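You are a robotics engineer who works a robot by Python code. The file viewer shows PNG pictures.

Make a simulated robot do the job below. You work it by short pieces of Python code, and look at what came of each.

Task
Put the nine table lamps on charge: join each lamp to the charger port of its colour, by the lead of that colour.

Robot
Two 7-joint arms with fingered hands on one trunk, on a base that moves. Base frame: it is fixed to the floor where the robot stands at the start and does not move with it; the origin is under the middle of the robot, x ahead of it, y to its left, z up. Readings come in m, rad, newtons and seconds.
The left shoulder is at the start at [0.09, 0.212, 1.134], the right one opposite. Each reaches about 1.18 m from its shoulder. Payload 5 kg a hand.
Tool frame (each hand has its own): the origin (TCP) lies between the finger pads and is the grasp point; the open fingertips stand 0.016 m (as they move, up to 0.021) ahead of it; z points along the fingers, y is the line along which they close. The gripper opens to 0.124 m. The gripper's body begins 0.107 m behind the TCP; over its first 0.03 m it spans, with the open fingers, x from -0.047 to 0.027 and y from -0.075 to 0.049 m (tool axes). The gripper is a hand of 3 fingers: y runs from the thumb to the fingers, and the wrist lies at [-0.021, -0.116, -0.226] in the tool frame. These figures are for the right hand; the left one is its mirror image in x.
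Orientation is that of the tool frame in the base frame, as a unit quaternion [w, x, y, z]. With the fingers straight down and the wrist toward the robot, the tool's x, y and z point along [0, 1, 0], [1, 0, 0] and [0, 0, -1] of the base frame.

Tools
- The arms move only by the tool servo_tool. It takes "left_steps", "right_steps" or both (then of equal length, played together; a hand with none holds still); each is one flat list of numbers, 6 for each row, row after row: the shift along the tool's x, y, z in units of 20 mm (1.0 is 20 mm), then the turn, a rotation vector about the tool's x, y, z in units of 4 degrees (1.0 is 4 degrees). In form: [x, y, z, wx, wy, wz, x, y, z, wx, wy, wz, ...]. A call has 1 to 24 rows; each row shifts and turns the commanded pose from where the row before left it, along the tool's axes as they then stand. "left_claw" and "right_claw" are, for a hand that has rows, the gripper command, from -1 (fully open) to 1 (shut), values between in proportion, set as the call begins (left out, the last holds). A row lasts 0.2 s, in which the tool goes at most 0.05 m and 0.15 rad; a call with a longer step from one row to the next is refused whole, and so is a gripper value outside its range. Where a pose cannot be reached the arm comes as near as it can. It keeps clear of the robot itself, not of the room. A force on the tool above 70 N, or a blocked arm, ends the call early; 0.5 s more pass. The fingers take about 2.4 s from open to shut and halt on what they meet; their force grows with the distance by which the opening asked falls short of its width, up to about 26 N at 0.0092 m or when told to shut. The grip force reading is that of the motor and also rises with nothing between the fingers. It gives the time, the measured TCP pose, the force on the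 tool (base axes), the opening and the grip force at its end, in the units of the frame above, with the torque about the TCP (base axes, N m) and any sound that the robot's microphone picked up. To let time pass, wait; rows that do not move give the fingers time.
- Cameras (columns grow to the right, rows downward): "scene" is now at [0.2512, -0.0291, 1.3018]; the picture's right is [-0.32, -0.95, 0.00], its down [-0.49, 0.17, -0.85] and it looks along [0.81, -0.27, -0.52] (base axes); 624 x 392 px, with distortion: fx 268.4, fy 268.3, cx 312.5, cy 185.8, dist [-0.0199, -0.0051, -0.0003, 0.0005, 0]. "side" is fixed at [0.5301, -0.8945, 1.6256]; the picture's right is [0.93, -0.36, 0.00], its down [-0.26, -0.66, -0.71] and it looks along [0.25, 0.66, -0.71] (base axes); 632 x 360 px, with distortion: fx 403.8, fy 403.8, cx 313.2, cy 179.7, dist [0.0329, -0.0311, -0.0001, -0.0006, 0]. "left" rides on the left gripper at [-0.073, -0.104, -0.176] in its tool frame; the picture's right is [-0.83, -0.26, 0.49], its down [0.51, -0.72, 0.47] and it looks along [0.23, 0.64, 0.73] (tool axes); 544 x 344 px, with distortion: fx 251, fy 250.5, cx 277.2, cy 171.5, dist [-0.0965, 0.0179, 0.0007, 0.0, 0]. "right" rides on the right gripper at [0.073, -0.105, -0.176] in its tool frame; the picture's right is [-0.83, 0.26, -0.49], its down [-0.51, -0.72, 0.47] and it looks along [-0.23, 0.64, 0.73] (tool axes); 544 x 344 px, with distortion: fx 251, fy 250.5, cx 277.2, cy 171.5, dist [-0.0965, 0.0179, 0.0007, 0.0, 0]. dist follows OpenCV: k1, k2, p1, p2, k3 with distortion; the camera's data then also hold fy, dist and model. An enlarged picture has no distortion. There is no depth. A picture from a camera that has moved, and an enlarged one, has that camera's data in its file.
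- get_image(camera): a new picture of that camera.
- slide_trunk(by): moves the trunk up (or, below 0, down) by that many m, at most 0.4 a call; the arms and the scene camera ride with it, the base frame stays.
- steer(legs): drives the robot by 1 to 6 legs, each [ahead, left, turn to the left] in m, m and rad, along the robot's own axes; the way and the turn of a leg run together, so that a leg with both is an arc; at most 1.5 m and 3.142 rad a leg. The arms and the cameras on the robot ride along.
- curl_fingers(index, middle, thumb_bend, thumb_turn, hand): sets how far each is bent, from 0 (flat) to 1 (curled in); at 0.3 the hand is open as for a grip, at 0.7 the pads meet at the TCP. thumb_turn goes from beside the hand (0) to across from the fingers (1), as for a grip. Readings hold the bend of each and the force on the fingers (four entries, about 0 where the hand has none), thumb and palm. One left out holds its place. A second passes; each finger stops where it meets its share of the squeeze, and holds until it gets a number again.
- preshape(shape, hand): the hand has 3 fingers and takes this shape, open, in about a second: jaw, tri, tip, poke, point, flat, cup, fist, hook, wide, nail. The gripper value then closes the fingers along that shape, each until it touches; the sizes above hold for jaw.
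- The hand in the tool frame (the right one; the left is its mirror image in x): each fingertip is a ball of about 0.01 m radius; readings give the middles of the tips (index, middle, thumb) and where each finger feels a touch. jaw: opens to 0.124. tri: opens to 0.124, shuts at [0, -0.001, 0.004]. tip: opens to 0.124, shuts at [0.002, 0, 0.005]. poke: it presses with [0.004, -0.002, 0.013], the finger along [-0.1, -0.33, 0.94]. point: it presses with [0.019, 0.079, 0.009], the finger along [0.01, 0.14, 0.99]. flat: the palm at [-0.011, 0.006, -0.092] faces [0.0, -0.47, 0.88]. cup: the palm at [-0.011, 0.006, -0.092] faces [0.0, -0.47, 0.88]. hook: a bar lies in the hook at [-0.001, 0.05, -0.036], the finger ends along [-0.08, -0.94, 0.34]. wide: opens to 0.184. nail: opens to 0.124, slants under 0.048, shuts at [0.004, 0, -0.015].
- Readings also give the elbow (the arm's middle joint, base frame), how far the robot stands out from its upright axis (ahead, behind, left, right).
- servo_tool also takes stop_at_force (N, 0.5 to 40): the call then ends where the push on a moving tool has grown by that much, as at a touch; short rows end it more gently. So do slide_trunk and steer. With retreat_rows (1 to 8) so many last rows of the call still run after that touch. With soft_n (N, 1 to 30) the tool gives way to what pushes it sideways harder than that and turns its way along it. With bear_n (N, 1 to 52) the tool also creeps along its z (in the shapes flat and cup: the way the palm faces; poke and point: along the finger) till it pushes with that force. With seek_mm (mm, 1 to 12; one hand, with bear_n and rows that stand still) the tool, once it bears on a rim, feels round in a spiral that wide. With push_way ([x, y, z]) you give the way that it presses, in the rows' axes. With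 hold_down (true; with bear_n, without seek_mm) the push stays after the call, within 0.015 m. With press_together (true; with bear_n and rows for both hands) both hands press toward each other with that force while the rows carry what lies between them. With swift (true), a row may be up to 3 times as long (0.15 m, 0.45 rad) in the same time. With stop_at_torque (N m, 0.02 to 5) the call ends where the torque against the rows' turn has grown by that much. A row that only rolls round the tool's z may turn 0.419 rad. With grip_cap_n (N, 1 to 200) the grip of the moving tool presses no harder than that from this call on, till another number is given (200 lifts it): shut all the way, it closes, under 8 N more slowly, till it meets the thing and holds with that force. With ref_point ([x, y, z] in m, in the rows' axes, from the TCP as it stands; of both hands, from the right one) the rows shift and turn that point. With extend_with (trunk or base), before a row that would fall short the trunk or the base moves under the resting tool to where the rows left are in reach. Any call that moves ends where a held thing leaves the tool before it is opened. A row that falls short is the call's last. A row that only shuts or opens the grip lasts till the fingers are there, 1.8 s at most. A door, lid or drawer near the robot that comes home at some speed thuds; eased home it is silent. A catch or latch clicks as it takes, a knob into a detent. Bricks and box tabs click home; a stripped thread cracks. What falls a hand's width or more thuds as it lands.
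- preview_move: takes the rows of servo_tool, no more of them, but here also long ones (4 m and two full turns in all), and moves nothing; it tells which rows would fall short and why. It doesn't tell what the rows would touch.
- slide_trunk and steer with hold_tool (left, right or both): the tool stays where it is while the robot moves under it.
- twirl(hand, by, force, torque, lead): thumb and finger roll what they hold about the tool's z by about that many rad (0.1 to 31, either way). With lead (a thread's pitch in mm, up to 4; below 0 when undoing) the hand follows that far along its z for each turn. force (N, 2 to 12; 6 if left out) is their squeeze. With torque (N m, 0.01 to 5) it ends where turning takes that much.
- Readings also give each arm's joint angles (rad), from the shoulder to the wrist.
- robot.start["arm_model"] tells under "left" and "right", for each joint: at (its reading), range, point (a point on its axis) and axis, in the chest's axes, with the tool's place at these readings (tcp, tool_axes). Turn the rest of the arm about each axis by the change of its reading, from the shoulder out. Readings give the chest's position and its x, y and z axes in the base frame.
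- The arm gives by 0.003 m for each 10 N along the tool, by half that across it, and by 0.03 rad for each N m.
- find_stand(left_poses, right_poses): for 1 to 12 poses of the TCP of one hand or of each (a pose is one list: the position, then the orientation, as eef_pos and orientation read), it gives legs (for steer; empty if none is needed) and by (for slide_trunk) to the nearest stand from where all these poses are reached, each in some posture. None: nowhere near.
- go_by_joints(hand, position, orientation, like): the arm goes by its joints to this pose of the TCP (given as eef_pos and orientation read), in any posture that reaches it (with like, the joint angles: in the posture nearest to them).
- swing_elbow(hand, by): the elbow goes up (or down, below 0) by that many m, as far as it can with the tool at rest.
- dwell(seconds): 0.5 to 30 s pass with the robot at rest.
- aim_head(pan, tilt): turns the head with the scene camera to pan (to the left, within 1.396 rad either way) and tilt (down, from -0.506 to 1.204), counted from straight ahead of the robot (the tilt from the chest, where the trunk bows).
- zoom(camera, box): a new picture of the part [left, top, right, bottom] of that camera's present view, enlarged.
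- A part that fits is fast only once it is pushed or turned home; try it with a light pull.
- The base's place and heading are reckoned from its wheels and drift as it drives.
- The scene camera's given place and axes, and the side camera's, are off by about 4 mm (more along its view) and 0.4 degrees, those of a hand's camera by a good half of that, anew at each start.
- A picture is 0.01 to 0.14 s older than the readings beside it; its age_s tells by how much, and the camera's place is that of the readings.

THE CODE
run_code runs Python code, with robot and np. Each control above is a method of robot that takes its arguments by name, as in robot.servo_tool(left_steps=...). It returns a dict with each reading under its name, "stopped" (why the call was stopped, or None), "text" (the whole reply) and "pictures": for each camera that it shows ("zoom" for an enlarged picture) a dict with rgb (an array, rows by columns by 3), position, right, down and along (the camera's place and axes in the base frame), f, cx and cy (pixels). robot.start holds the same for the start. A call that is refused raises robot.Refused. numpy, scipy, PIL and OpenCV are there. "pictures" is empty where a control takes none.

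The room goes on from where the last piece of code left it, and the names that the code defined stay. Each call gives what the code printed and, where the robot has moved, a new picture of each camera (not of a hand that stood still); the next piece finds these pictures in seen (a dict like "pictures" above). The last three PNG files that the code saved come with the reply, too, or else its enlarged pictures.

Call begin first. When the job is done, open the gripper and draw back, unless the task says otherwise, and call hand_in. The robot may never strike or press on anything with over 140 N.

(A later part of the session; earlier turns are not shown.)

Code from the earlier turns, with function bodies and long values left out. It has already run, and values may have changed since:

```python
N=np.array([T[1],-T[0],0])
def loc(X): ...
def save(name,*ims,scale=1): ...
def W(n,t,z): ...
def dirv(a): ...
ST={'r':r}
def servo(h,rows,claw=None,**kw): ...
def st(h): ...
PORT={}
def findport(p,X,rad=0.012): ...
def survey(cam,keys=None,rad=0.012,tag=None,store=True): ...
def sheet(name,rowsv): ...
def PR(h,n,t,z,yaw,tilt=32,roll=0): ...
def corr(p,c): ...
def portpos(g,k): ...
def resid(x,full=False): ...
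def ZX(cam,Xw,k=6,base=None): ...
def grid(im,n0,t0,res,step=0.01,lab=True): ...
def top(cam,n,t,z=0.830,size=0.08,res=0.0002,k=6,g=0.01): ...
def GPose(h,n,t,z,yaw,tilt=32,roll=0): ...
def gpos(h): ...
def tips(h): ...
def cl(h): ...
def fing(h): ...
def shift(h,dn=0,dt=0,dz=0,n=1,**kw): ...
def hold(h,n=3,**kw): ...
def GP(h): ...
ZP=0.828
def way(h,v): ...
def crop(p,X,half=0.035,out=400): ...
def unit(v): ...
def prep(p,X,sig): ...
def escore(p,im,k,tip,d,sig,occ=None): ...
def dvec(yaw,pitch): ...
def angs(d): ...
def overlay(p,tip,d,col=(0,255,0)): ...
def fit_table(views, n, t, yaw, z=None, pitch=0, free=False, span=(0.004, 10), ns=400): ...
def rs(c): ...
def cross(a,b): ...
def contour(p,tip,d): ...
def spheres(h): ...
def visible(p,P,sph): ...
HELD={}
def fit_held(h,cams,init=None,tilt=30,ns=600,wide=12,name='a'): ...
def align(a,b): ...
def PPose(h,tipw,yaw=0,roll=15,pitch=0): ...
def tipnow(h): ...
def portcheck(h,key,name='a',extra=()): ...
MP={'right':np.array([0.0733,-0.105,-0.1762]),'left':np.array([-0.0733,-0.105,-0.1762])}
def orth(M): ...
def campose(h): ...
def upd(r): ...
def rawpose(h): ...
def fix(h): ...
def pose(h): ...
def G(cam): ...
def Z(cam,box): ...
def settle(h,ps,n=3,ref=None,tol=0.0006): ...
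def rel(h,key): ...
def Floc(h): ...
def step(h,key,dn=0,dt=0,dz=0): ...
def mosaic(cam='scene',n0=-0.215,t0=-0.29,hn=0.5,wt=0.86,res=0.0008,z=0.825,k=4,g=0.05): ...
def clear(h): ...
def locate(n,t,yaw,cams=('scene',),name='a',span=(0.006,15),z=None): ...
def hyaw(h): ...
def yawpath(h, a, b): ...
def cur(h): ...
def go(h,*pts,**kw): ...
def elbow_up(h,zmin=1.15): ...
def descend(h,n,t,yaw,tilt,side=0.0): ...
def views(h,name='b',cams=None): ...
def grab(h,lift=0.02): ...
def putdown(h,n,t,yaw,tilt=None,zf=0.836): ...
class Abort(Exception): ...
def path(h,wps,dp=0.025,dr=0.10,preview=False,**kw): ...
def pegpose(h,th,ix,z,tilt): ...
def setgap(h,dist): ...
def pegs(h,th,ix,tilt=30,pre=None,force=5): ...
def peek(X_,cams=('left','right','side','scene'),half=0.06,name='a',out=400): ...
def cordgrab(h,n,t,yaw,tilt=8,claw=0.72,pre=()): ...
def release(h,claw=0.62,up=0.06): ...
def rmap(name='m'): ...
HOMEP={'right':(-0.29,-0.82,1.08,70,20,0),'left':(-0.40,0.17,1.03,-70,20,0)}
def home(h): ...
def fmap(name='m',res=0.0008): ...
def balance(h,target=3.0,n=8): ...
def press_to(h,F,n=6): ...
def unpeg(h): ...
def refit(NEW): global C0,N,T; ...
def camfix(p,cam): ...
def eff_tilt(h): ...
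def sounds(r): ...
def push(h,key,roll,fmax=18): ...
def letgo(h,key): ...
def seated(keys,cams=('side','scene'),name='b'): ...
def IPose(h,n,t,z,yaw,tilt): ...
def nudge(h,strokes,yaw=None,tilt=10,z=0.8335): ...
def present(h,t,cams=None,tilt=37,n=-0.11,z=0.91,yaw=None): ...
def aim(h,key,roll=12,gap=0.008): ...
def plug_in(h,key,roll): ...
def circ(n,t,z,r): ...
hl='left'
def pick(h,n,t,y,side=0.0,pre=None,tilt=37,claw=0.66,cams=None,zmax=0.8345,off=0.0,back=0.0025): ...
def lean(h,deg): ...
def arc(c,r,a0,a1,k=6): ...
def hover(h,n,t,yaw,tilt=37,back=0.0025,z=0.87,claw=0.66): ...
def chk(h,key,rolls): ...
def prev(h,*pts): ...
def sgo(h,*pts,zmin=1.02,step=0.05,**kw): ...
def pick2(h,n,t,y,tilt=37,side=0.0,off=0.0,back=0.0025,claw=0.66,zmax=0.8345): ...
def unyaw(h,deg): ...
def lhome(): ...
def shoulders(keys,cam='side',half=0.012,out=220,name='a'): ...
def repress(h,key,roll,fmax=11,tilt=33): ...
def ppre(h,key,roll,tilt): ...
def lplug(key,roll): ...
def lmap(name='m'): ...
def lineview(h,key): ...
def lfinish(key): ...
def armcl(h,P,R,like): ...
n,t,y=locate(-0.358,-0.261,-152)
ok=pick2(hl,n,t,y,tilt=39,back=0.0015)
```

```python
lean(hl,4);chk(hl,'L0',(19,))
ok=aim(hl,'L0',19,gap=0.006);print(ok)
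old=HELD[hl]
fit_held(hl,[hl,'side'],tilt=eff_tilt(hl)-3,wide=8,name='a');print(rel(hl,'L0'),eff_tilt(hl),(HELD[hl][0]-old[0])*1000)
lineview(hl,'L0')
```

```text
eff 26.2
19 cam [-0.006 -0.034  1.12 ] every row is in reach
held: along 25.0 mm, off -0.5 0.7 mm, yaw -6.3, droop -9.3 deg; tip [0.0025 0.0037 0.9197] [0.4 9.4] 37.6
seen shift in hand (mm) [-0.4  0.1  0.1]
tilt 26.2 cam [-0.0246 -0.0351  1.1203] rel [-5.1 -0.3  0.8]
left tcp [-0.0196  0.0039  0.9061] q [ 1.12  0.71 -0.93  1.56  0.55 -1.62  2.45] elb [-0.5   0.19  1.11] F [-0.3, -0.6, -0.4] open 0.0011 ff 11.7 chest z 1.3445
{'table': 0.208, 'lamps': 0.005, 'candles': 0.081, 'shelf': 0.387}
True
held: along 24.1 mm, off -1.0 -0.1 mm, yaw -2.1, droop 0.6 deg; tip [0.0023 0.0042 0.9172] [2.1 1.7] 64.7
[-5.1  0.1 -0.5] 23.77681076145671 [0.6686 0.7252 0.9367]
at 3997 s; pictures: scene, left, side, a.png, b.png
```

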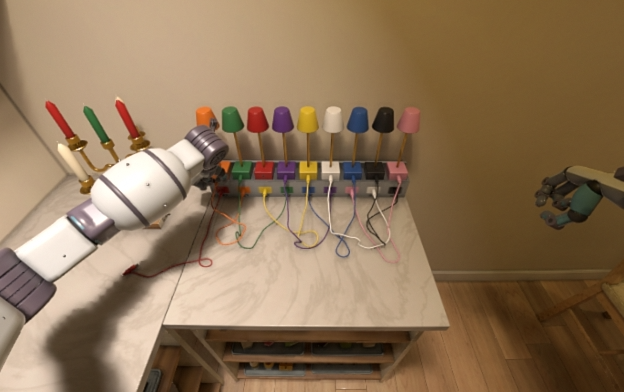

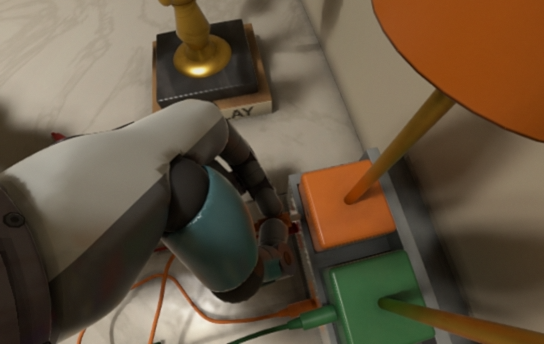

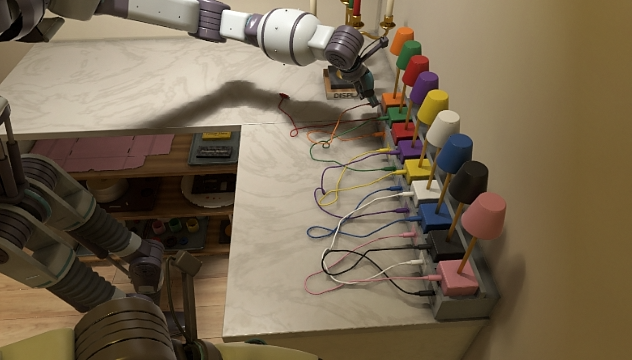

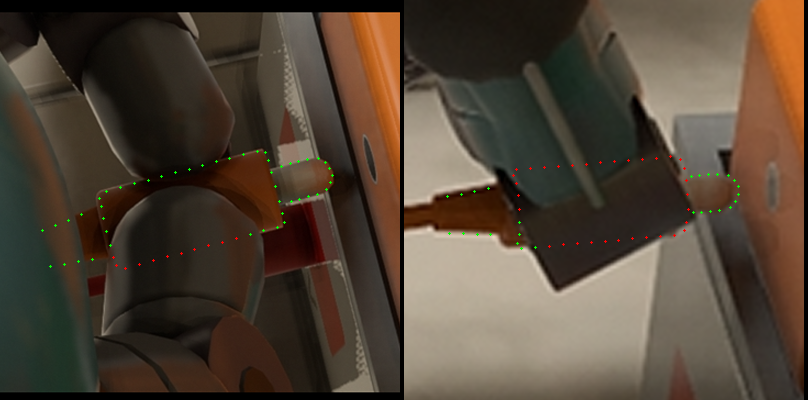

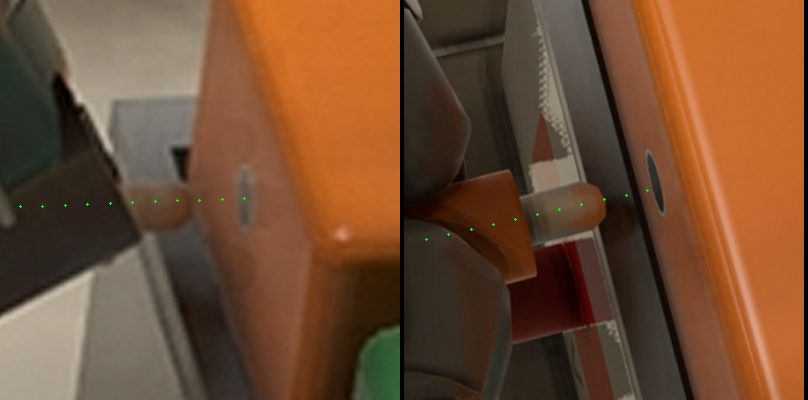

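```python
HELD[hl]=(HELD[hl][0],old[1]);print(eff_tilt(hl))
ok=push(hl,'L0',19);print(ok);st(hl);print(cl(hl))
P,R=pose(hl)
ims=peek(P+R@MP[hl],cams=('side',),half=0.08,name=None,out=360)+peek(PORT['L0']-0.012*N,cams=(hl,'side'),half=0.03,name=None,out=360);save('c',*ims)
```

```text
26.198471582825164
[-3.4 -0.4 -1.5] F[ 0.   0.2 -0.5] 
[-1.1 -0.   0.8] F[-0.  -0.1 -0.2] 
[ 0.2 -0.  -1. ] F[ 0.1 -0.1 -0.4] 
[ 0.7  0.3 -1.4] F[-0.5  0.1  0.1] 
[ 2.9  0.1 -0.7] F[-1.6  0.1 -0.1] 
[ 5.1 -0.6 -1.1] F[-1.9  0.1 -0.1] 
[ 5.9 -0.3 -1.5] F[-2.3 -0.6  0.1] 
[ 6.8 -1.1 -0.9] F[-3.5 -0.9  0.7] 
[ 6.8 -1.1 -1. ] F[-5.8 -0.8 -0.4] 
[ 7.1 -1.1 -1. ] F[-8.  -0.6 -0.6] 
[ 6.7 -1.  -1. ] F[-7.9 -0.1 -1.4] 
[ 8.1 -1.  -1.5] F[-10.9  -0.1  -0.6] 
[10.3  0.2 -1.3] F[-8.6  0.4 -0.2] 
[10.4  0.3 -1.4] F[-8.4  0.2 -0.6] 
[11.7  0.2 -0.9] F[-8.4  0.4 -0.4] heard: snap
[11.4 -0.8 -0.2] F[-3.8  0.7  0.2] 
[11.2 -0.4  0.1] F[-2.2  0.5 -0.8] 
[12.   0.4 -0.3] F[-1.1  1.3  2. ] 
[11.6  0.  -0.6] F[2.6 0.6 2.4] 
held a pull of 2.6 N
[11.6  0.1 -0.5] F[ 0.4 -0.   0.4] 
[11.7  0.1 -0.5] F[-2.4 -0.2  2.1] 
[11.9 -0.2  0.1] F[-5.7 -0.4  0.2] 
[12.  -0.1  0.2] F[-8.4 -0.3 -0.2] 
[12.8 -0.3 -0.2] F[-8.8 -0.3  2.1] 
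[12.8  0.1 -0.7] F[-10.1  -0.5   0.8] 
[13.6  0.9  1.2] F[-13.1  -0.4   1.5] 
at the stop with 13.1 N
[13.5  0.9  1.2] F[-10.7   1.3   2.8] 
[13.5  0.9  1.2] F[-7.6  1.   2.9] 
[13.3  0.7  1.1] F[-4.8  1.4  3.1] 
[13.5 -0.5  1.1] F[-2.4  0.3  3. ] 
True
left tcp [-0.001   0.003   0.9076] q [ 1.15  0.69 -0.93  1.5   0.55 -1.6   2.43] elb [-0.49  0.18  1.11] F [-3.1, 0.4, 2.8] open 0.001 ff 25.6 chest z 1.3447
{'table': 0.209, 'lamps': -0.014, 'candles': 0.072, 'shelf': 0.39}
at 4036 s; pictures: scene, left, side, c.png
```

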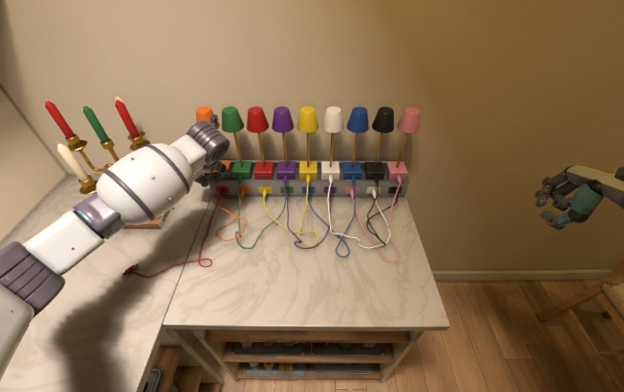

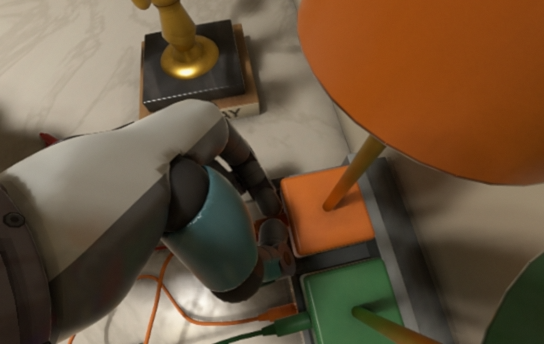

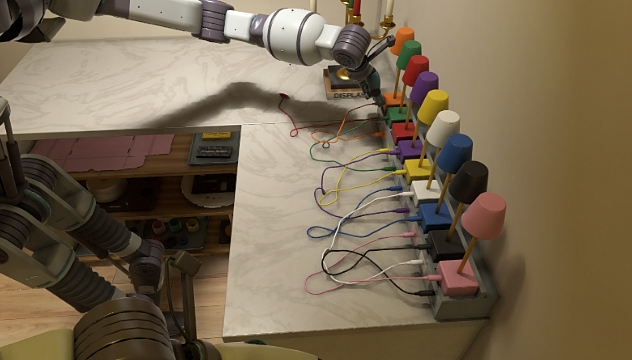

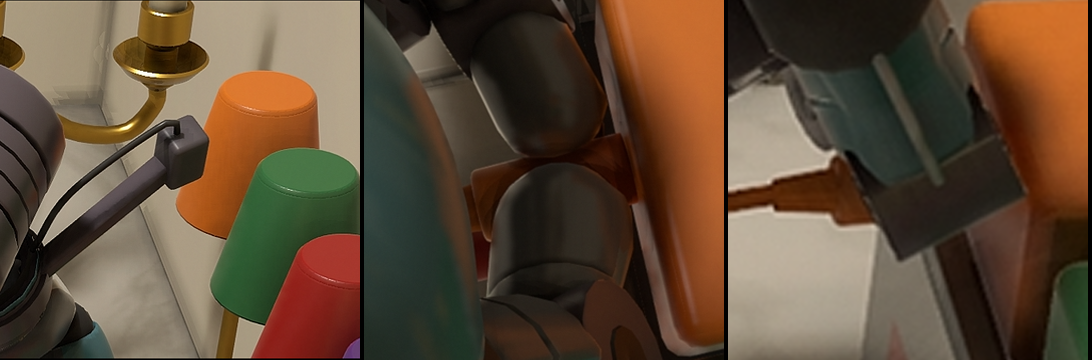

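```python
letgo(hl,'L0')
sgo(hl,(-0.16,0.0,0.98,-25,30,0),(-0.28,0.05,1.0,-55,20,0),step=0.07)
def elbow_to(h,z):
    e=ST['r'][h+'_elbow'][2]
    if e>z+0.02: upd(robot.swing_elbow(hand=h,by=float(z-e)))
elbow_to(hl,1.15)
sgo(hl,(-0.34,0.11,1.015,-62,20,0),step=0.07);elbow_to(hl,1.22)
sgo(hl,HOMEP['left'],step=0.07);elbow_to(hl,1.28)
seated(['L0','L1','C0']);save('m',mosaic(n0=-0.24,t0=-0.02,hn=0.54,wt=0.70,res=0.0007,k=4))
print(locate(-0.293,0.2,-40,cams=('scene','side',hl)))
```

```text
let go []
left tcp [-0.2793  0.0485  0.9855] q [ 0.96  1.46 -1.04  2.32  0.56 -1.09  1.83] elb [-0.74  0.37  1.28] F [0.0, 0.1, -0.1] open 0.0212 ff 0.1 chest z 1.3452
{'table': 0.277, 'lamps': 0.341, 'candles': 0.196, 'shelf': 0.137}
left tcp [-0.339   0.1072  1.001 ] q [-0.35  1.16  0.46  2.35  0.76 -1.08  1.24] elb [-0.88  0.34  1.18] F [-0.3, -0.6, 0.2] open 0.0212 ff 0.0 chest z 1.3462
{'table': 0.287, 'lamps': 0.41, 'candles': 0.22, 'shelf': 0.245}
left tcp [-0.3961  0.1683  1.014 ] q [-0.58  0.99  0.81  2.32  1.06 -1.02  0.77] elb [-0.97  0.31  1.16] F [1.2, 0.3, -0.2] open 0.0212 ff 0.1 chest z 1.3427
{'table': 0.268, 'lamps': 0.481, 'candles': 0.259, 'shelf': 0.268}
plug middle [-0.293   0.1982] yaw -39.0 score 44
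(np.float64(-0.2930391135421981), np.float64(0.19820958901865068), np.float64(-39.04045876747196))
at 4054 s; pictures: scene, left, side, b.png, m.png, a.png
```

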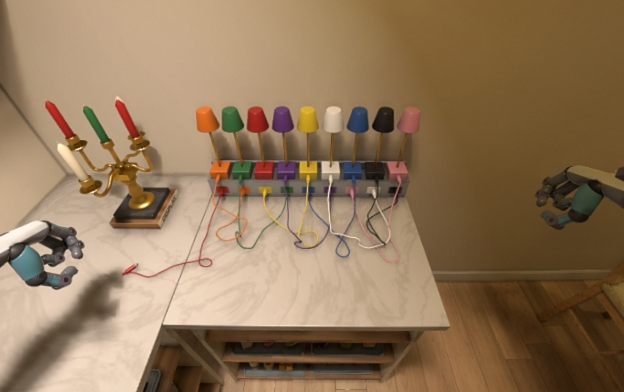

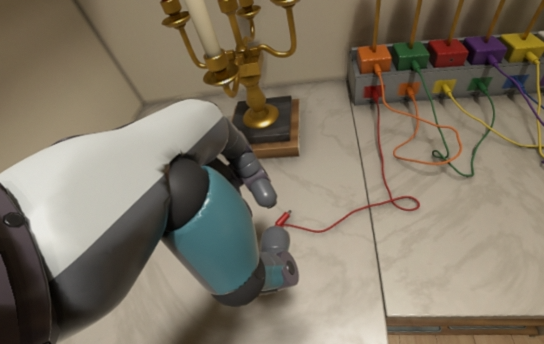

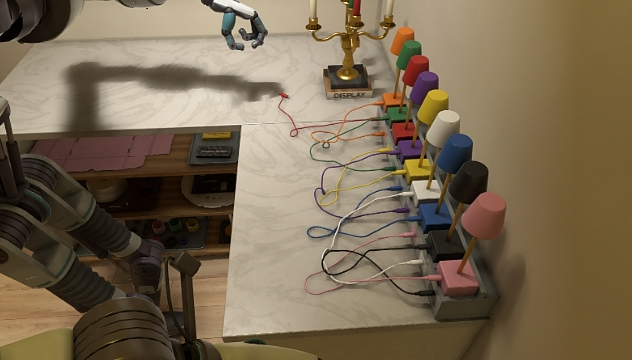

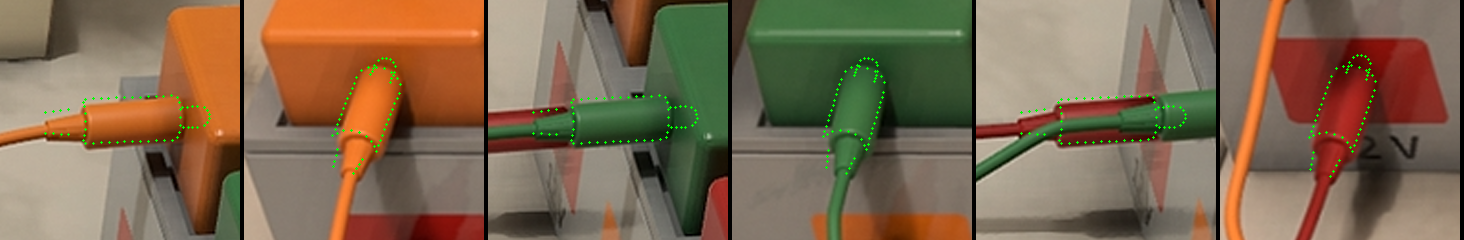

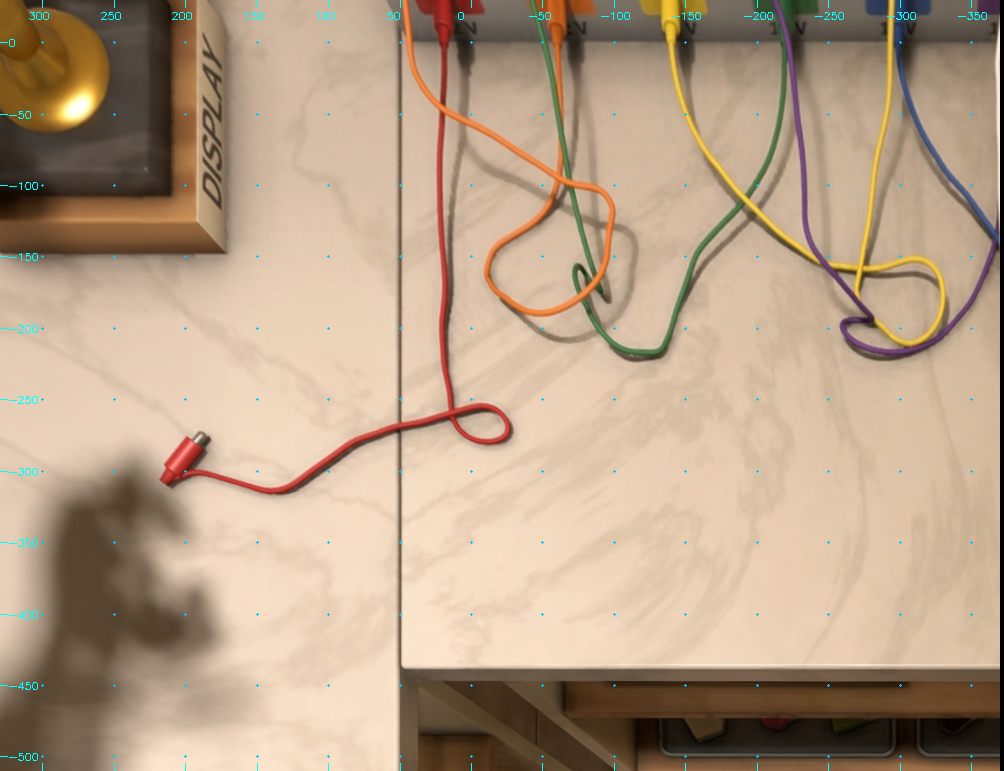

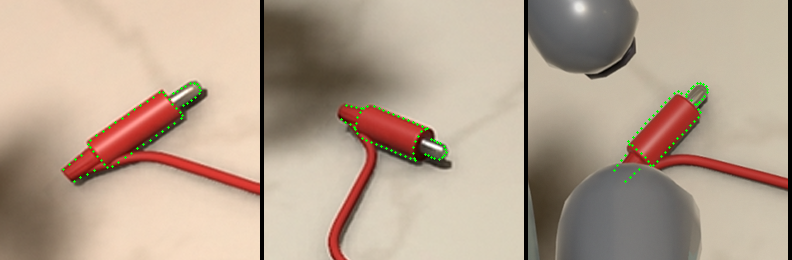

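```python
n,t,y=-0.2930,0.1982,-39.0
tail=W(n,t,0)-dirv(y)*0.022;print(loc(tail))
S=arc(tail,0.039,-67,-22,5);print(np.round(S,4))
st(hl)
print(prev(hl,(S[0][0],S[0][1],0.95,-90,10,0),(S[0][0],S[0][1],0.85,-90,10,0),(S[-1][0],S[-1][1],0.835,-90,10,0)))
elbow_up(hl,1.26)
sgo(hl,(-0.33,0.175,0.97,-85,12,0),(S[0][0],S[0][1],0.93,-90,10,0),step=0.05)
```

```text
[-0.3101  0.212   0.    ]
[[-0.2949  0.1761]
 [-0.2881  0.1798]
 [-0.2823  0.1847]
 [-0.2775  0.1907]
 [-0.2739  0.1974]]
left tcp [-0.3961  0.1677  1.014 ] q [-0.58  0.99  0.81  2.32  1.06 -1.02  0.77] elb [-0.97  0.31  1.16] F [1.2, 0.3, -0.2] open 0.0212 ff 0.1 chest z 1.3427
every row is in reach
left 
left tcp [-0.2923  0.1768  0.9156] q [-0.88  1.54  0.69  1.99  1.09 -0.52  0.68] elb [-0.79  0.37  1.32] F [-0.3, 0.4, 0.8] open 0.0212 ff 0.1 chest z 1.345
{'table': 0.217, 'lamps': 0.367, 'candles': 0.133, 'shelf': 0.106}
at 4060 s; pictures: scene, left, side
```

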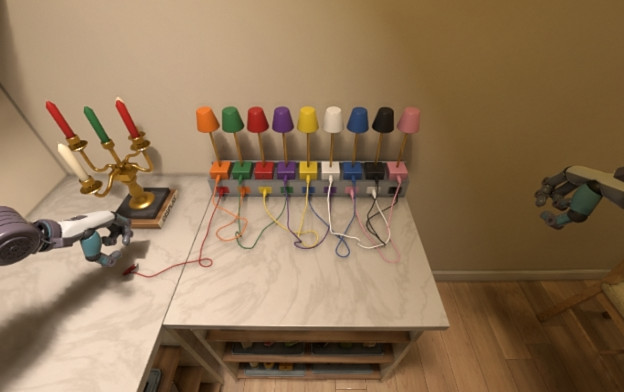

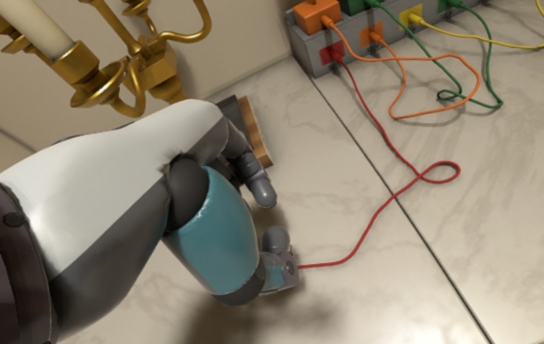

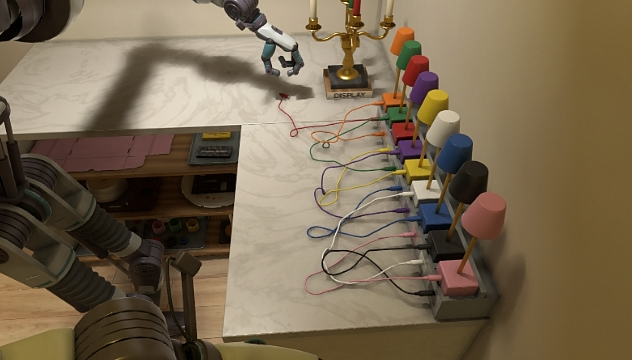

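```python
nudge(hl,[S],lift=0.001);st(hl);print(cl(hl))
sgo(hl,(-0.33,0.19,0.95,-85,12,0),(-0.39,0.2,1.0,-80,14,0),step=0.06)
save('m',mosaic(n0=-0.29,t0=0.17,hn=0.2,wt=0.26,res=0.0003,k=3))
peek(W(-0.285,0.2,ZP),cams=('scene','side',hl),half=0.06,name='b',out=360);
```

```text
STOPPED stopped in row 16 (left hand): the force on the tool changed by as much as was asked; the commanded pose now lies on the row's line, as far along as t
stroke at z 0.8312 end [-0.2738  0.1986  0.8326] [-1.   0.8  0.9]
left tcp [-0.2751  0.2029  0.8818] q [-0.52  1.77  0.1   1.86  1.02 -0.23  0.9 ] elb [-0.71  0.36  1.39] F [0.2, 0.0, 0.3] open 0.0 ff 0.0 chest z 1.348
{'table': 0.184, 'lamps': 0.362, 'candles': 0.112, 'shelf': 0.057}
left tcp [-0.3299  0.1906  0.935 ] q [-0.01  1.79 -0.46  2.03  0.77 -0.28  1.23] elb [-0.77  0.36  1.44] F [0.2, -0.1, 0.0] open 0.0 ff 0.1 chest z 1.3647
Traceback (most recent call last):
  File "code271", line 2, in <module>
    sgo(hl,(-0.33,0.19,0.95,-85,12,0),(-0.39,0.2,1.0,-80,14,0),step=0.06)
    ~~~^^^^^^^^^^^^^^^^^^^^^^^^^^^^^^^^^^^^^^^^^^^^^^^^^^^^^^^^^^^^^^^^^^
  File "code189", line 10, in sgo
    if ST['r'][h+'_elbow'][2]<zmin or min(c['table'],c['candles'],c['shelf'])<0.035: st(h);raise Abort('clearance %s'%c)
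                                                                                           ^^^^^^^^^^^^^^^^^^^^^^^^^^^^^
Abort: clearance {'table': 0.238, 'lamps': 0.411, 'candles': 0.174, 'shelf': 0.028}
at 4080 s; pictures: scene, left, side
```

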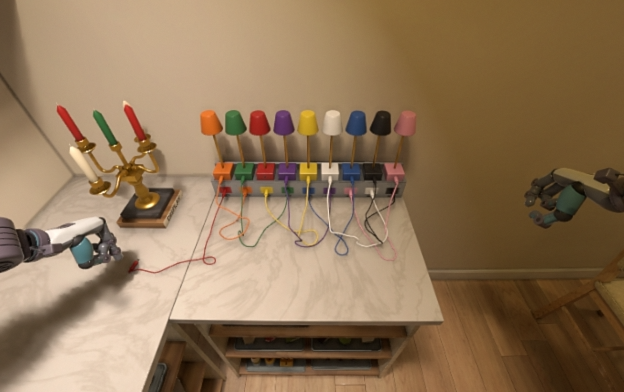

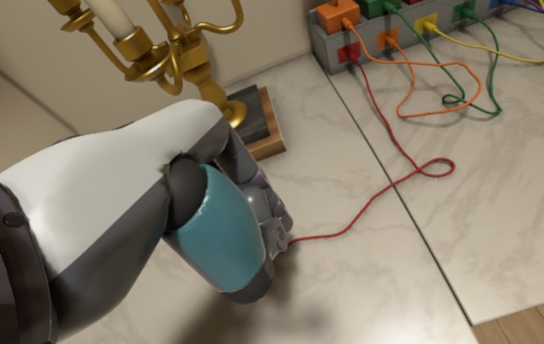

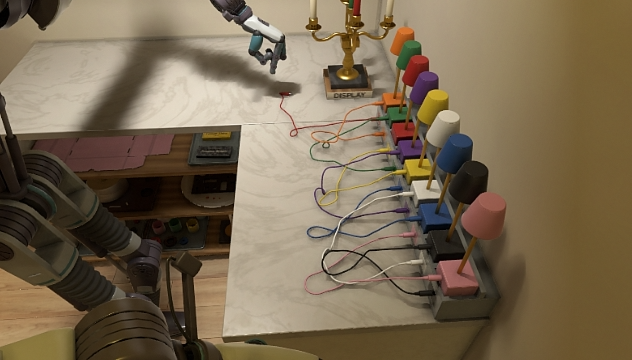

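```python
upd(robot.swing_elbow(hand=hl,by=-0.06));st(hl);print(cl(hl))
upd(robot.swing_elbow(hand=hl,by=-0.10));st(hl);print(cl(hl))
peek(W(-0.285,0.2,ZP),cams=('scene','side'),half=0.06,name='b',out=400);
```

```text
left tcp [-0.3317  0.1902  0.9359] q [ 0.1   1.72 -0.53  2.02  0.89 -0.34  1.06] elb [-0.79  0.37  1.42] F [0.2, -0.2, -0.1] open 0.0 ff 0.1 chest z 1.3666
{'table': 0.237, 'lamps': 0.409, 'candles': 0.173, 'shelf': 0.036}
left tcp [-0.3294  0.1898  0.9378] q [ 2.17  1.71 -2.36  2.05  1.07 -0.57  0.71] elb [-0.85  0.37  1.32] F [-0.3, 0.8, 0.5] open 0.0 ff 0.0 chest z 1.3576
{'table': 0.24, 'lamps': 0.407, 'candles': 0.172, 'shelf': 0.111}
at 4088 s; pictures: scene, right, left, side, b.png
```

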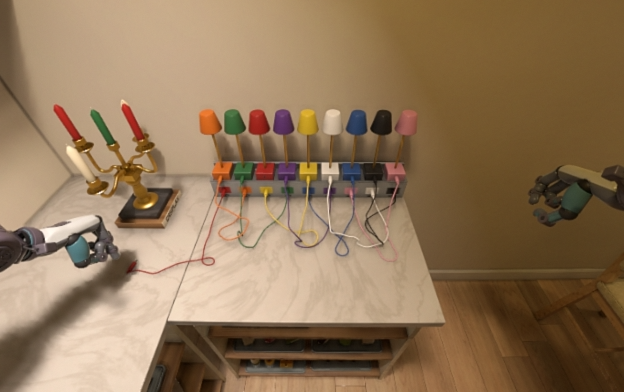

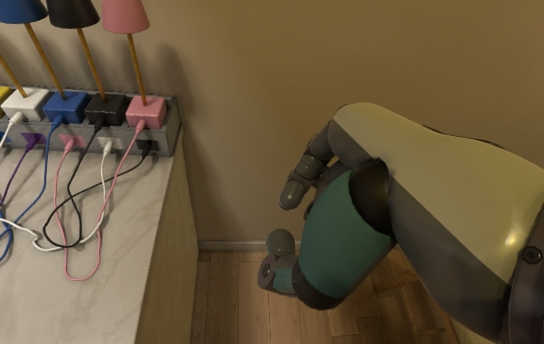

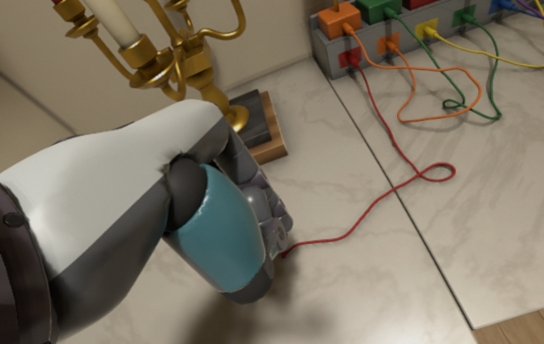

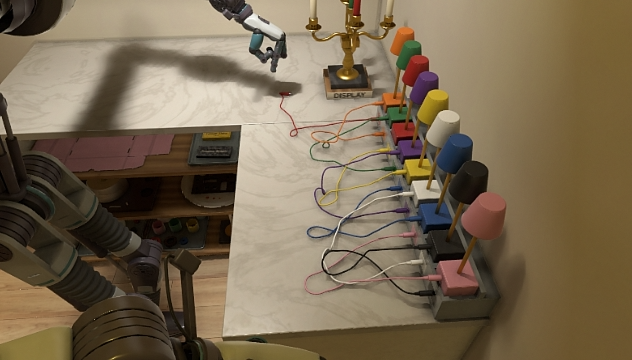

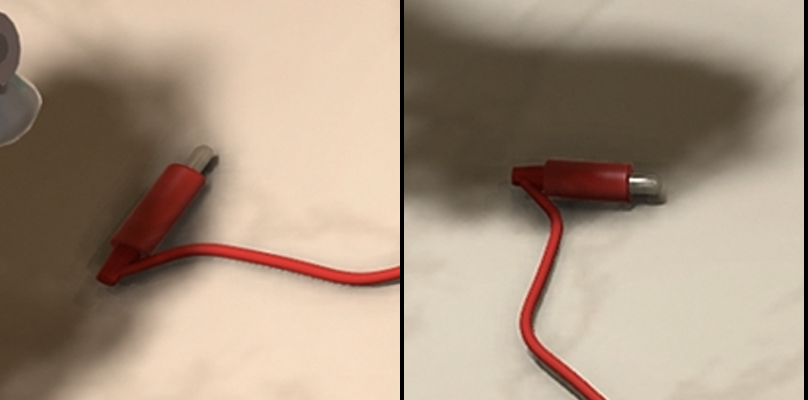

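```python
n,t,y=locate(-0.287,0.215,-10,cams=('scene','side'),span=(0.012,25))
n,t,y=locate(n,t,y,cams=('scene',))
save('m',mosaic(n0=-0.29,t0=0.17,hn=0.16,wt=0.2,res=0.00025,k=3))
print(prev(hl,(n,t,0.93,-50,25,0),(n,t,0.9,y,37,0),(n,t,0.832,y,37,0)))
print(prev(hl,(n,t,0.93,-50,15,0),(n,t,0.9,y,15,0),(n,t,0.832,y,15,0)))
```

```text
plug middle [-0.2901  0.2085] yaw -17.7 score 34
plug middle [-0.2891  0.2103] yaw -10.1 score 40
every row is in reach
left 
every row is in reach
left
at 4088 s; pictures: scene, side, a.png, m.png
```

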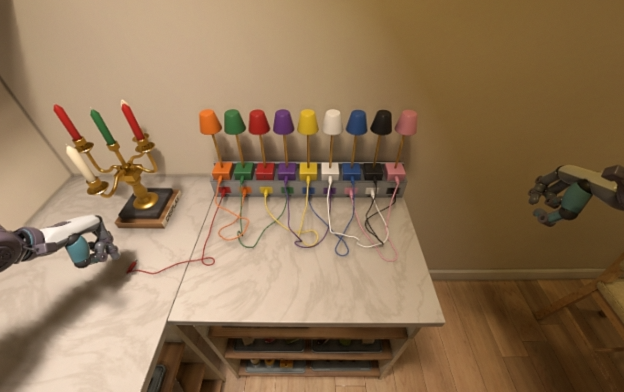

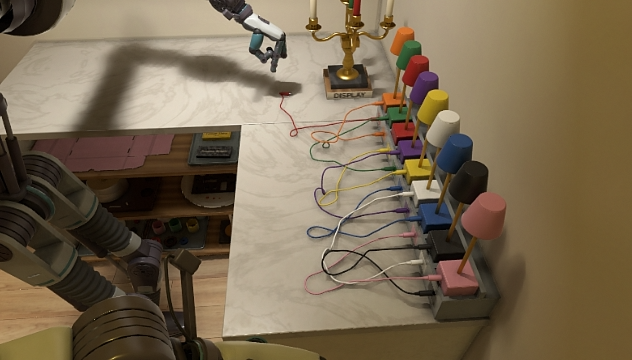

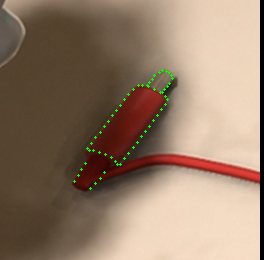

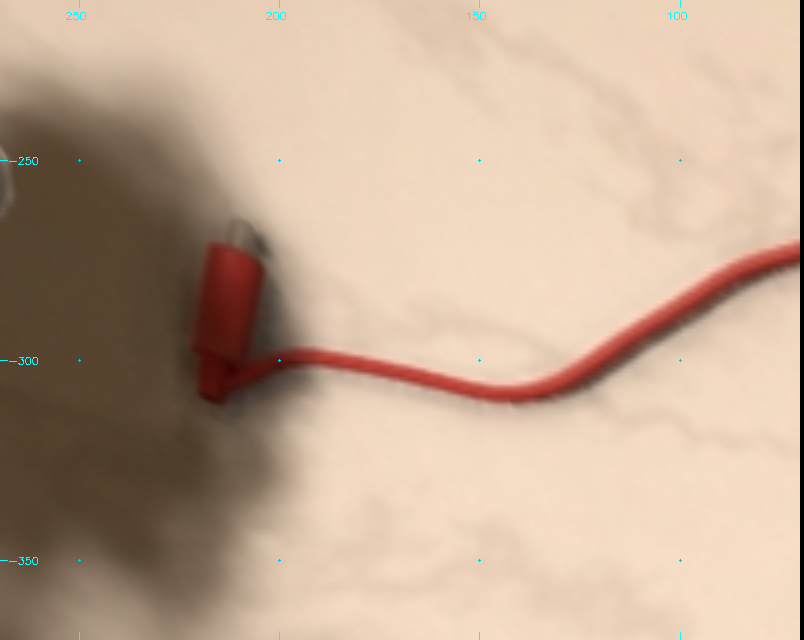

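```python
elbow_to(hl,1.22);st(hl)
sgo(hl,(-0.28,0.179,0.93,-90,10,0),step=0.05);elbow_to(hl,1.24)
nudge(hl,[[(-0.279,0.179),(-0.295,0.179),(-0.312,0.180)]],lift=0.0005);st(hl);print(cl(hl))
elbow_to(hl,1.26)
sgo(hl,(-0.36,0.19,0.95,-80,14,0),step=0.05);elbow_to(hl,1.26)
save('m',mosaic(n0=-0.29,t0=0.17,hn=0.16,wt=0.2,res=0.00025,k=3))
peek(W(-0.29,0.2,ZP),cams=('scene','side'),half=0.06,name='b',out=400);
```

```text
left tcp [-0.3315  0.1904  0.9366] q [ 2.4   1.76 -2.55  2.05  1.08 -0.63  0.65] elb [-0.86  0.37  1.29] F [-1.0, -0.6, 0.5] open 0.0 ff 0.2 chest z 1.3574
left tcp [-0.2764  0.1807  0.9136] q [ 2.32  1.55 -2.53  1.95  1.12 -0.48  0.69] elb [-0.77  0.37  1.33] F [-0.1, 0.0, 0.3] open 0.0 ff 0.0 chest z 1.3475
{'table': 0.218, 'lamps': 0.353, 'candles': 0.115, 'shelf': 0.096}
STOPPED stopped in row 16 (left hand): the force on the tool changed by as much as was asked; the commanded pose now lies on the row's line, as far along as t
STOPPED: stopped in row 5 (left hand): the force on the tool changed by as much as was asked; the commanded pose now li
stroke at z 0.831 end [-0.2845  0.1812  0.8312] [-0.8 -0.8  1.7]
left tcp [-0.2907  0.1836  0.8801] q [ 1.97  1.57 -2.22  1.95  1.05 -0.44  0.72] elb [-0.77  0.37  1.32] F [0.4, -0.8, -0.4] open 0.0 ff 0.0 chest z 1.3406
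{'table': 0.184, 'lamps': 0.368, 'candles': 0.129, 'shelf': 0.106}
left tcp [-0.3587  0.1899  0.9328] q [ 2.04  1.8  -2.21  2.12  1.   -0.58  0.83] elb [-0.88  0.37  1.3 ] F [-0.2, 0.3, -0.4] open 0.0 ff 0.0 chest z 1.3471
{'table': 0.232, 'lamps': 0.438, 'candles': 0.205, 'shelf': 0.12}
at 4119 s; pictures: scene, right, left, side, m.png, b.png
```

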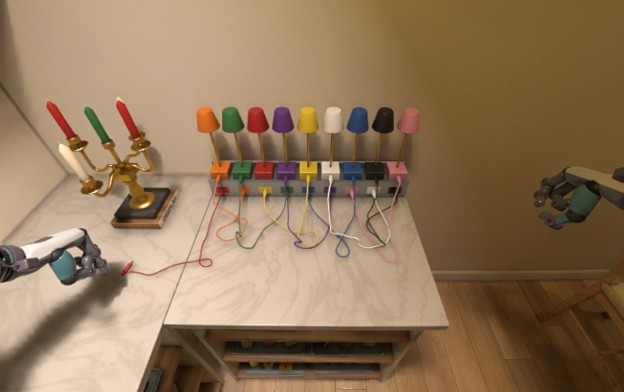

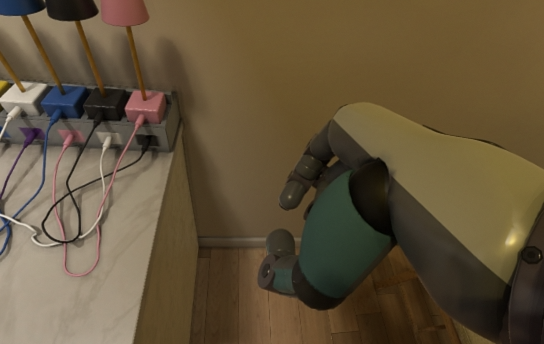

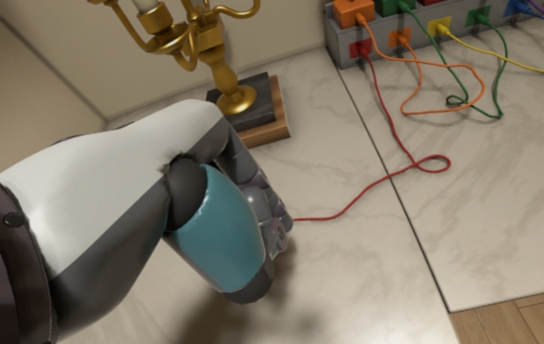

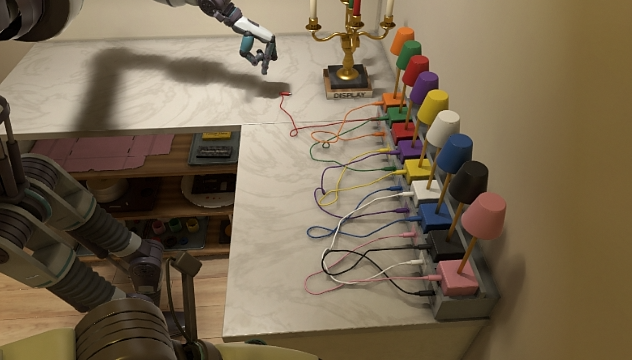

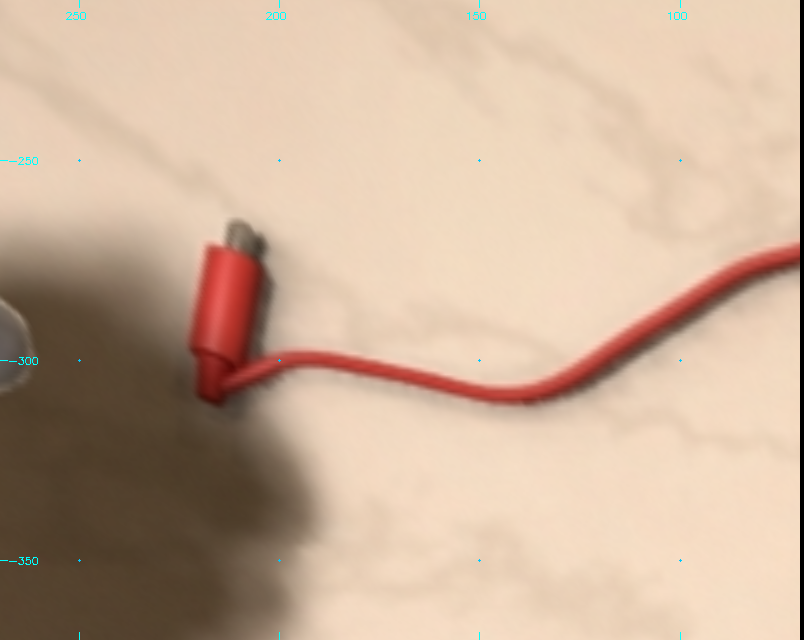

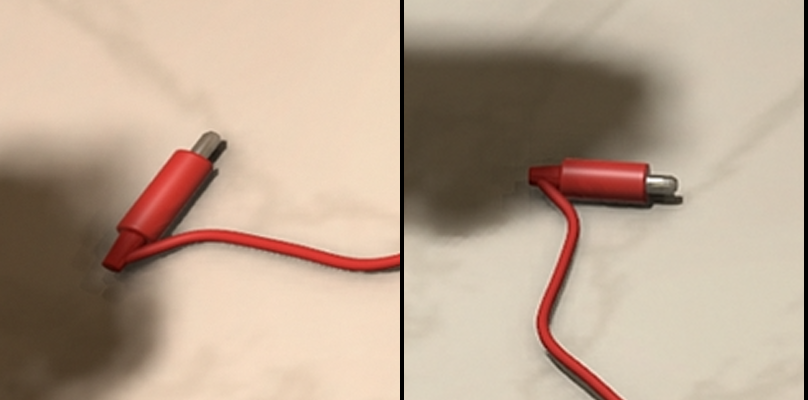

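```python
n,t,y=locate(-0.289,0.2103,-10,cams=('scene',))
upd(robot.preshape(shape='nail',hand=hl));hold(hl,3,claw=0.66)
sgo(hl,(-0.30,0.20,0.94,-50,25,0),step=0.05);elbow_to(hl,1.24)
sgo(hl,(n+0.008,t,0.91,y,38,0),(n+0.008,t,0.872,y,38,0),step=0.05)
print(prev(hl,(n,t,0.832,y,38,0)))
```

```text
plug middle [-0.2894  0.211 ] yaw -11.2 score 51
left tcp [-0.2973  0.1984  0.9242] q [ 2.15  1.68 -2.41  2.1   0.47 -0.67  1.86] elb [-0.82  0.37  1.31] F [1.3, 0.2, -0.1] open 0.0206 ff 0.0 chest z 1.3504
{'table': 0.208, 'lamps': 0.371, 'candles': 0.177, 'shelf': 0.111}
left tcp [-0.2742  0.2091  0.8571] q [ 1.67  1.4  -2.18  2.08  0.08 -1.16  3.  ] elb [-0.7   0.36  1.3 ] F [0.6, 0.1, 0.1] open 0.0206 ff 0.0 chest z 1.3444
{'table': 0.114, 'lamps': 0.332, 'candles': 0.161, 'shelf': 0.127}
every row is in reach
left
at 4131 s; pictures: scene, left, side, a.png
```

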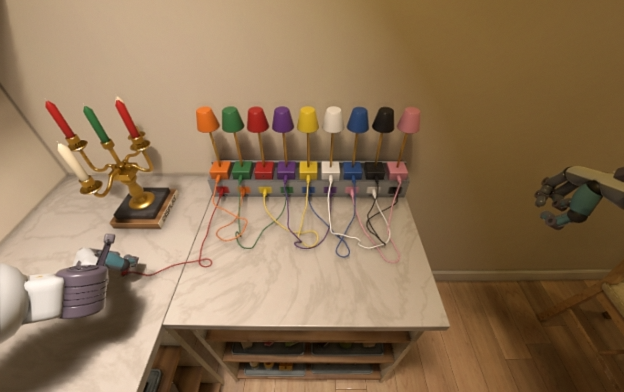

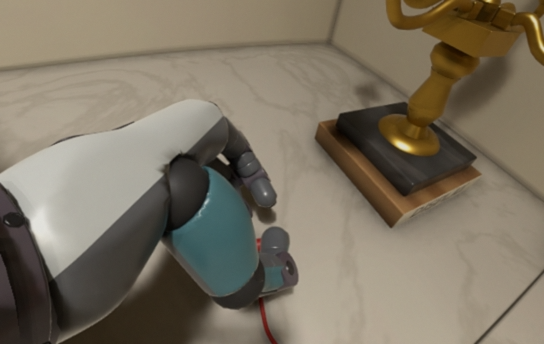

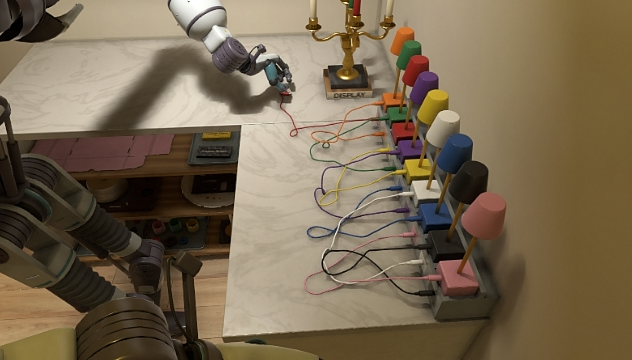

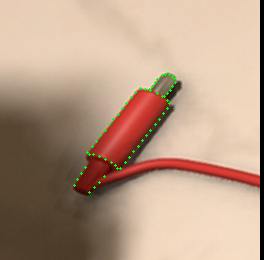

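```python
n1,t1,_=loc(W(n,t,0)+dirv(y)*0.008)
z=descend(hl,n1,t1,y,38);print(z,Floc(hl))
ims=peek(W(n,t,ZP),cams=(hl,),half=0.04,name=None,out=330)
shift(hl,dz=0.0012,n=2)
g=gpos(hl);n2,t2,_=loc(W(n,t,0)-dirv(y)*0.0025)
print(g,n2,t2)
d=W(n2,t2,0)-W(g[0],g[1],0);P,R=pose(hl)
r=servo(hl,[np.r_[R.T@d/5/0.02,0,0,0]]*5+[[0]*6]*2,stop_at_force=6);print(r['stopped'],gpos(hl),Floc(hl));fing(hl)
ims+=peek(W(n,t,ZP),cams=(hl,'side'),half=0.04,name=None,out=330);save('b',*ims)
```

```text
STOPPED stopped in row 15 (left hand): the force on the tool changed by as much as was asked; the commanded pose now lies on the row's line, as far along as t
down at [-0.2821  0.209   0.832 ]
tips [-0.0036, 0.0215, -0.0151] [-0.0018, -0.0218, -0.0176] ff [0.0, 1.4, 0.1, 0.0, 0.0, 0.1] touch [None, [0.0169, 0.0014, -0.0279], None] open 0.0222 grip 0.1 F [-0.48, 0.06, 1.32]
0.8320213922116951 [-0.5 -0.1  1.3]
[-0.283   0.2084  0.8337] -0.2918771396492605 0.2114471497870702
None [-0.2909  0.2108  0.833 ] [-0.  -0.  -0.2]
tips [-0.0036, 0.0215, -0.0151] [-0.0018, -0.0218, -0.0176] ff [0.0, 0.0, 0.0, 0.0, 0.0, 0.0] touch None open 0.0222 grip 0.1 F [-0.04, -0.02, -0.18]
at 4143 s; pictures: scene, left, side, b.png
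```

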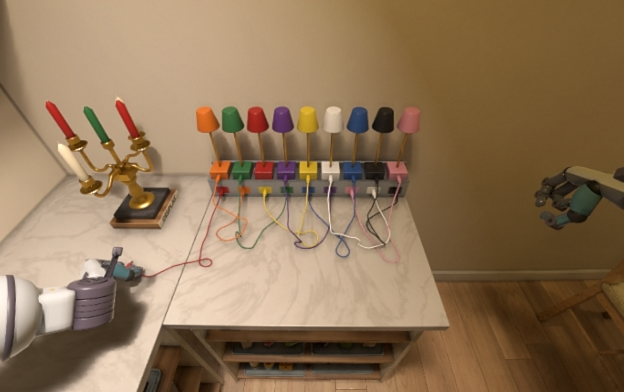

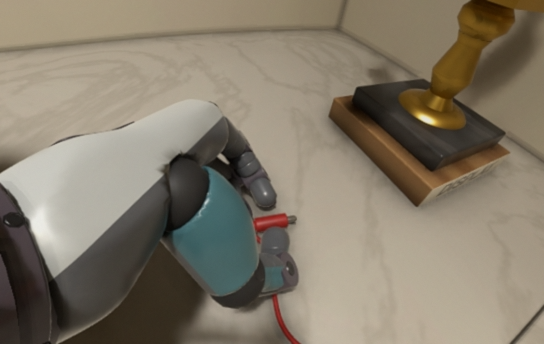

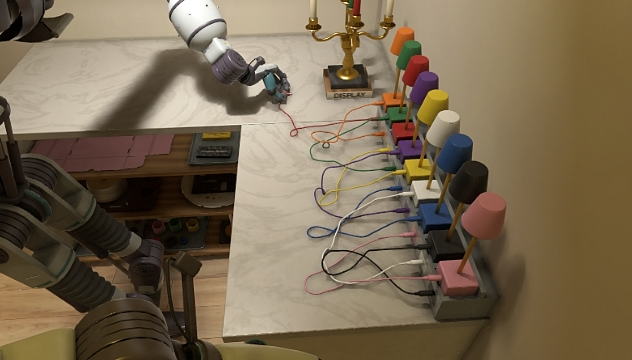

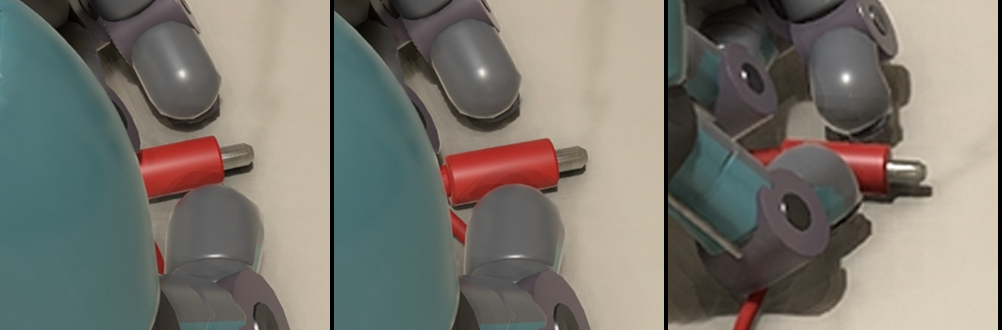

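```python
shift(hl,dz=-0.004,n=6,stop_at_force=2.5);print(gpos(hl));fing(hl)
ok=grab(hl,0.03);print(ok);st(hl)
fix(hl);fit_held(hl,[hl,'side'],tilt=35,wide=15,name='c');print('eff tilt %.1f'%eff_tilt(hl))
```

```text
STOPPED stopped in row 6 (left hand): the force on the tool changed by as much as was asked; the commanded pose now lies on the row's line, as far along as th
[-0.2915  0.2118  0.8319]
tips [-0.0036, 0.0215, -0.0151] [-0.0031, -0.0219, -0.0173] ff [0.0, 0.0, 0.1, 0.0, 0.1, 0.0] touch None open 0.0225 grip 0.0 F [0.8, -1.1, 0.9]
tips [-0.0062, 0.0109, -0.0141] [-0.003, -0.0154, -0.0153] ff [10.4, 0.1, 0.1, 0.0, 10.1, 0.1] touch [[-0.0029, 0.004, -0.0066], None, [-0.0046, -0.0081, -0.0079]] open 0.0027 grip 11.6 F [-0.03, 0.4, -0.05]
True
left tcp [-0.285   0.2121  0.8457] q [ 1.36  1.42 -1.88  2.08  0.06 -1.17  2.96] elb [-0.72  0.36  1.28] F [0.2, 0.0, -0.4] open 0.0027 ff 11.8 chest z 1.3448
held: along 22.7 mm, off -0.0 -0.4 mm, yaw -6.3, droop 1.3 deg; tip [-0.268   0.2049  0.8558] [-17.    1.2] 67.4
eff tilt 36.3
at 4152 s; pictures: scene, left, side, c.png
```

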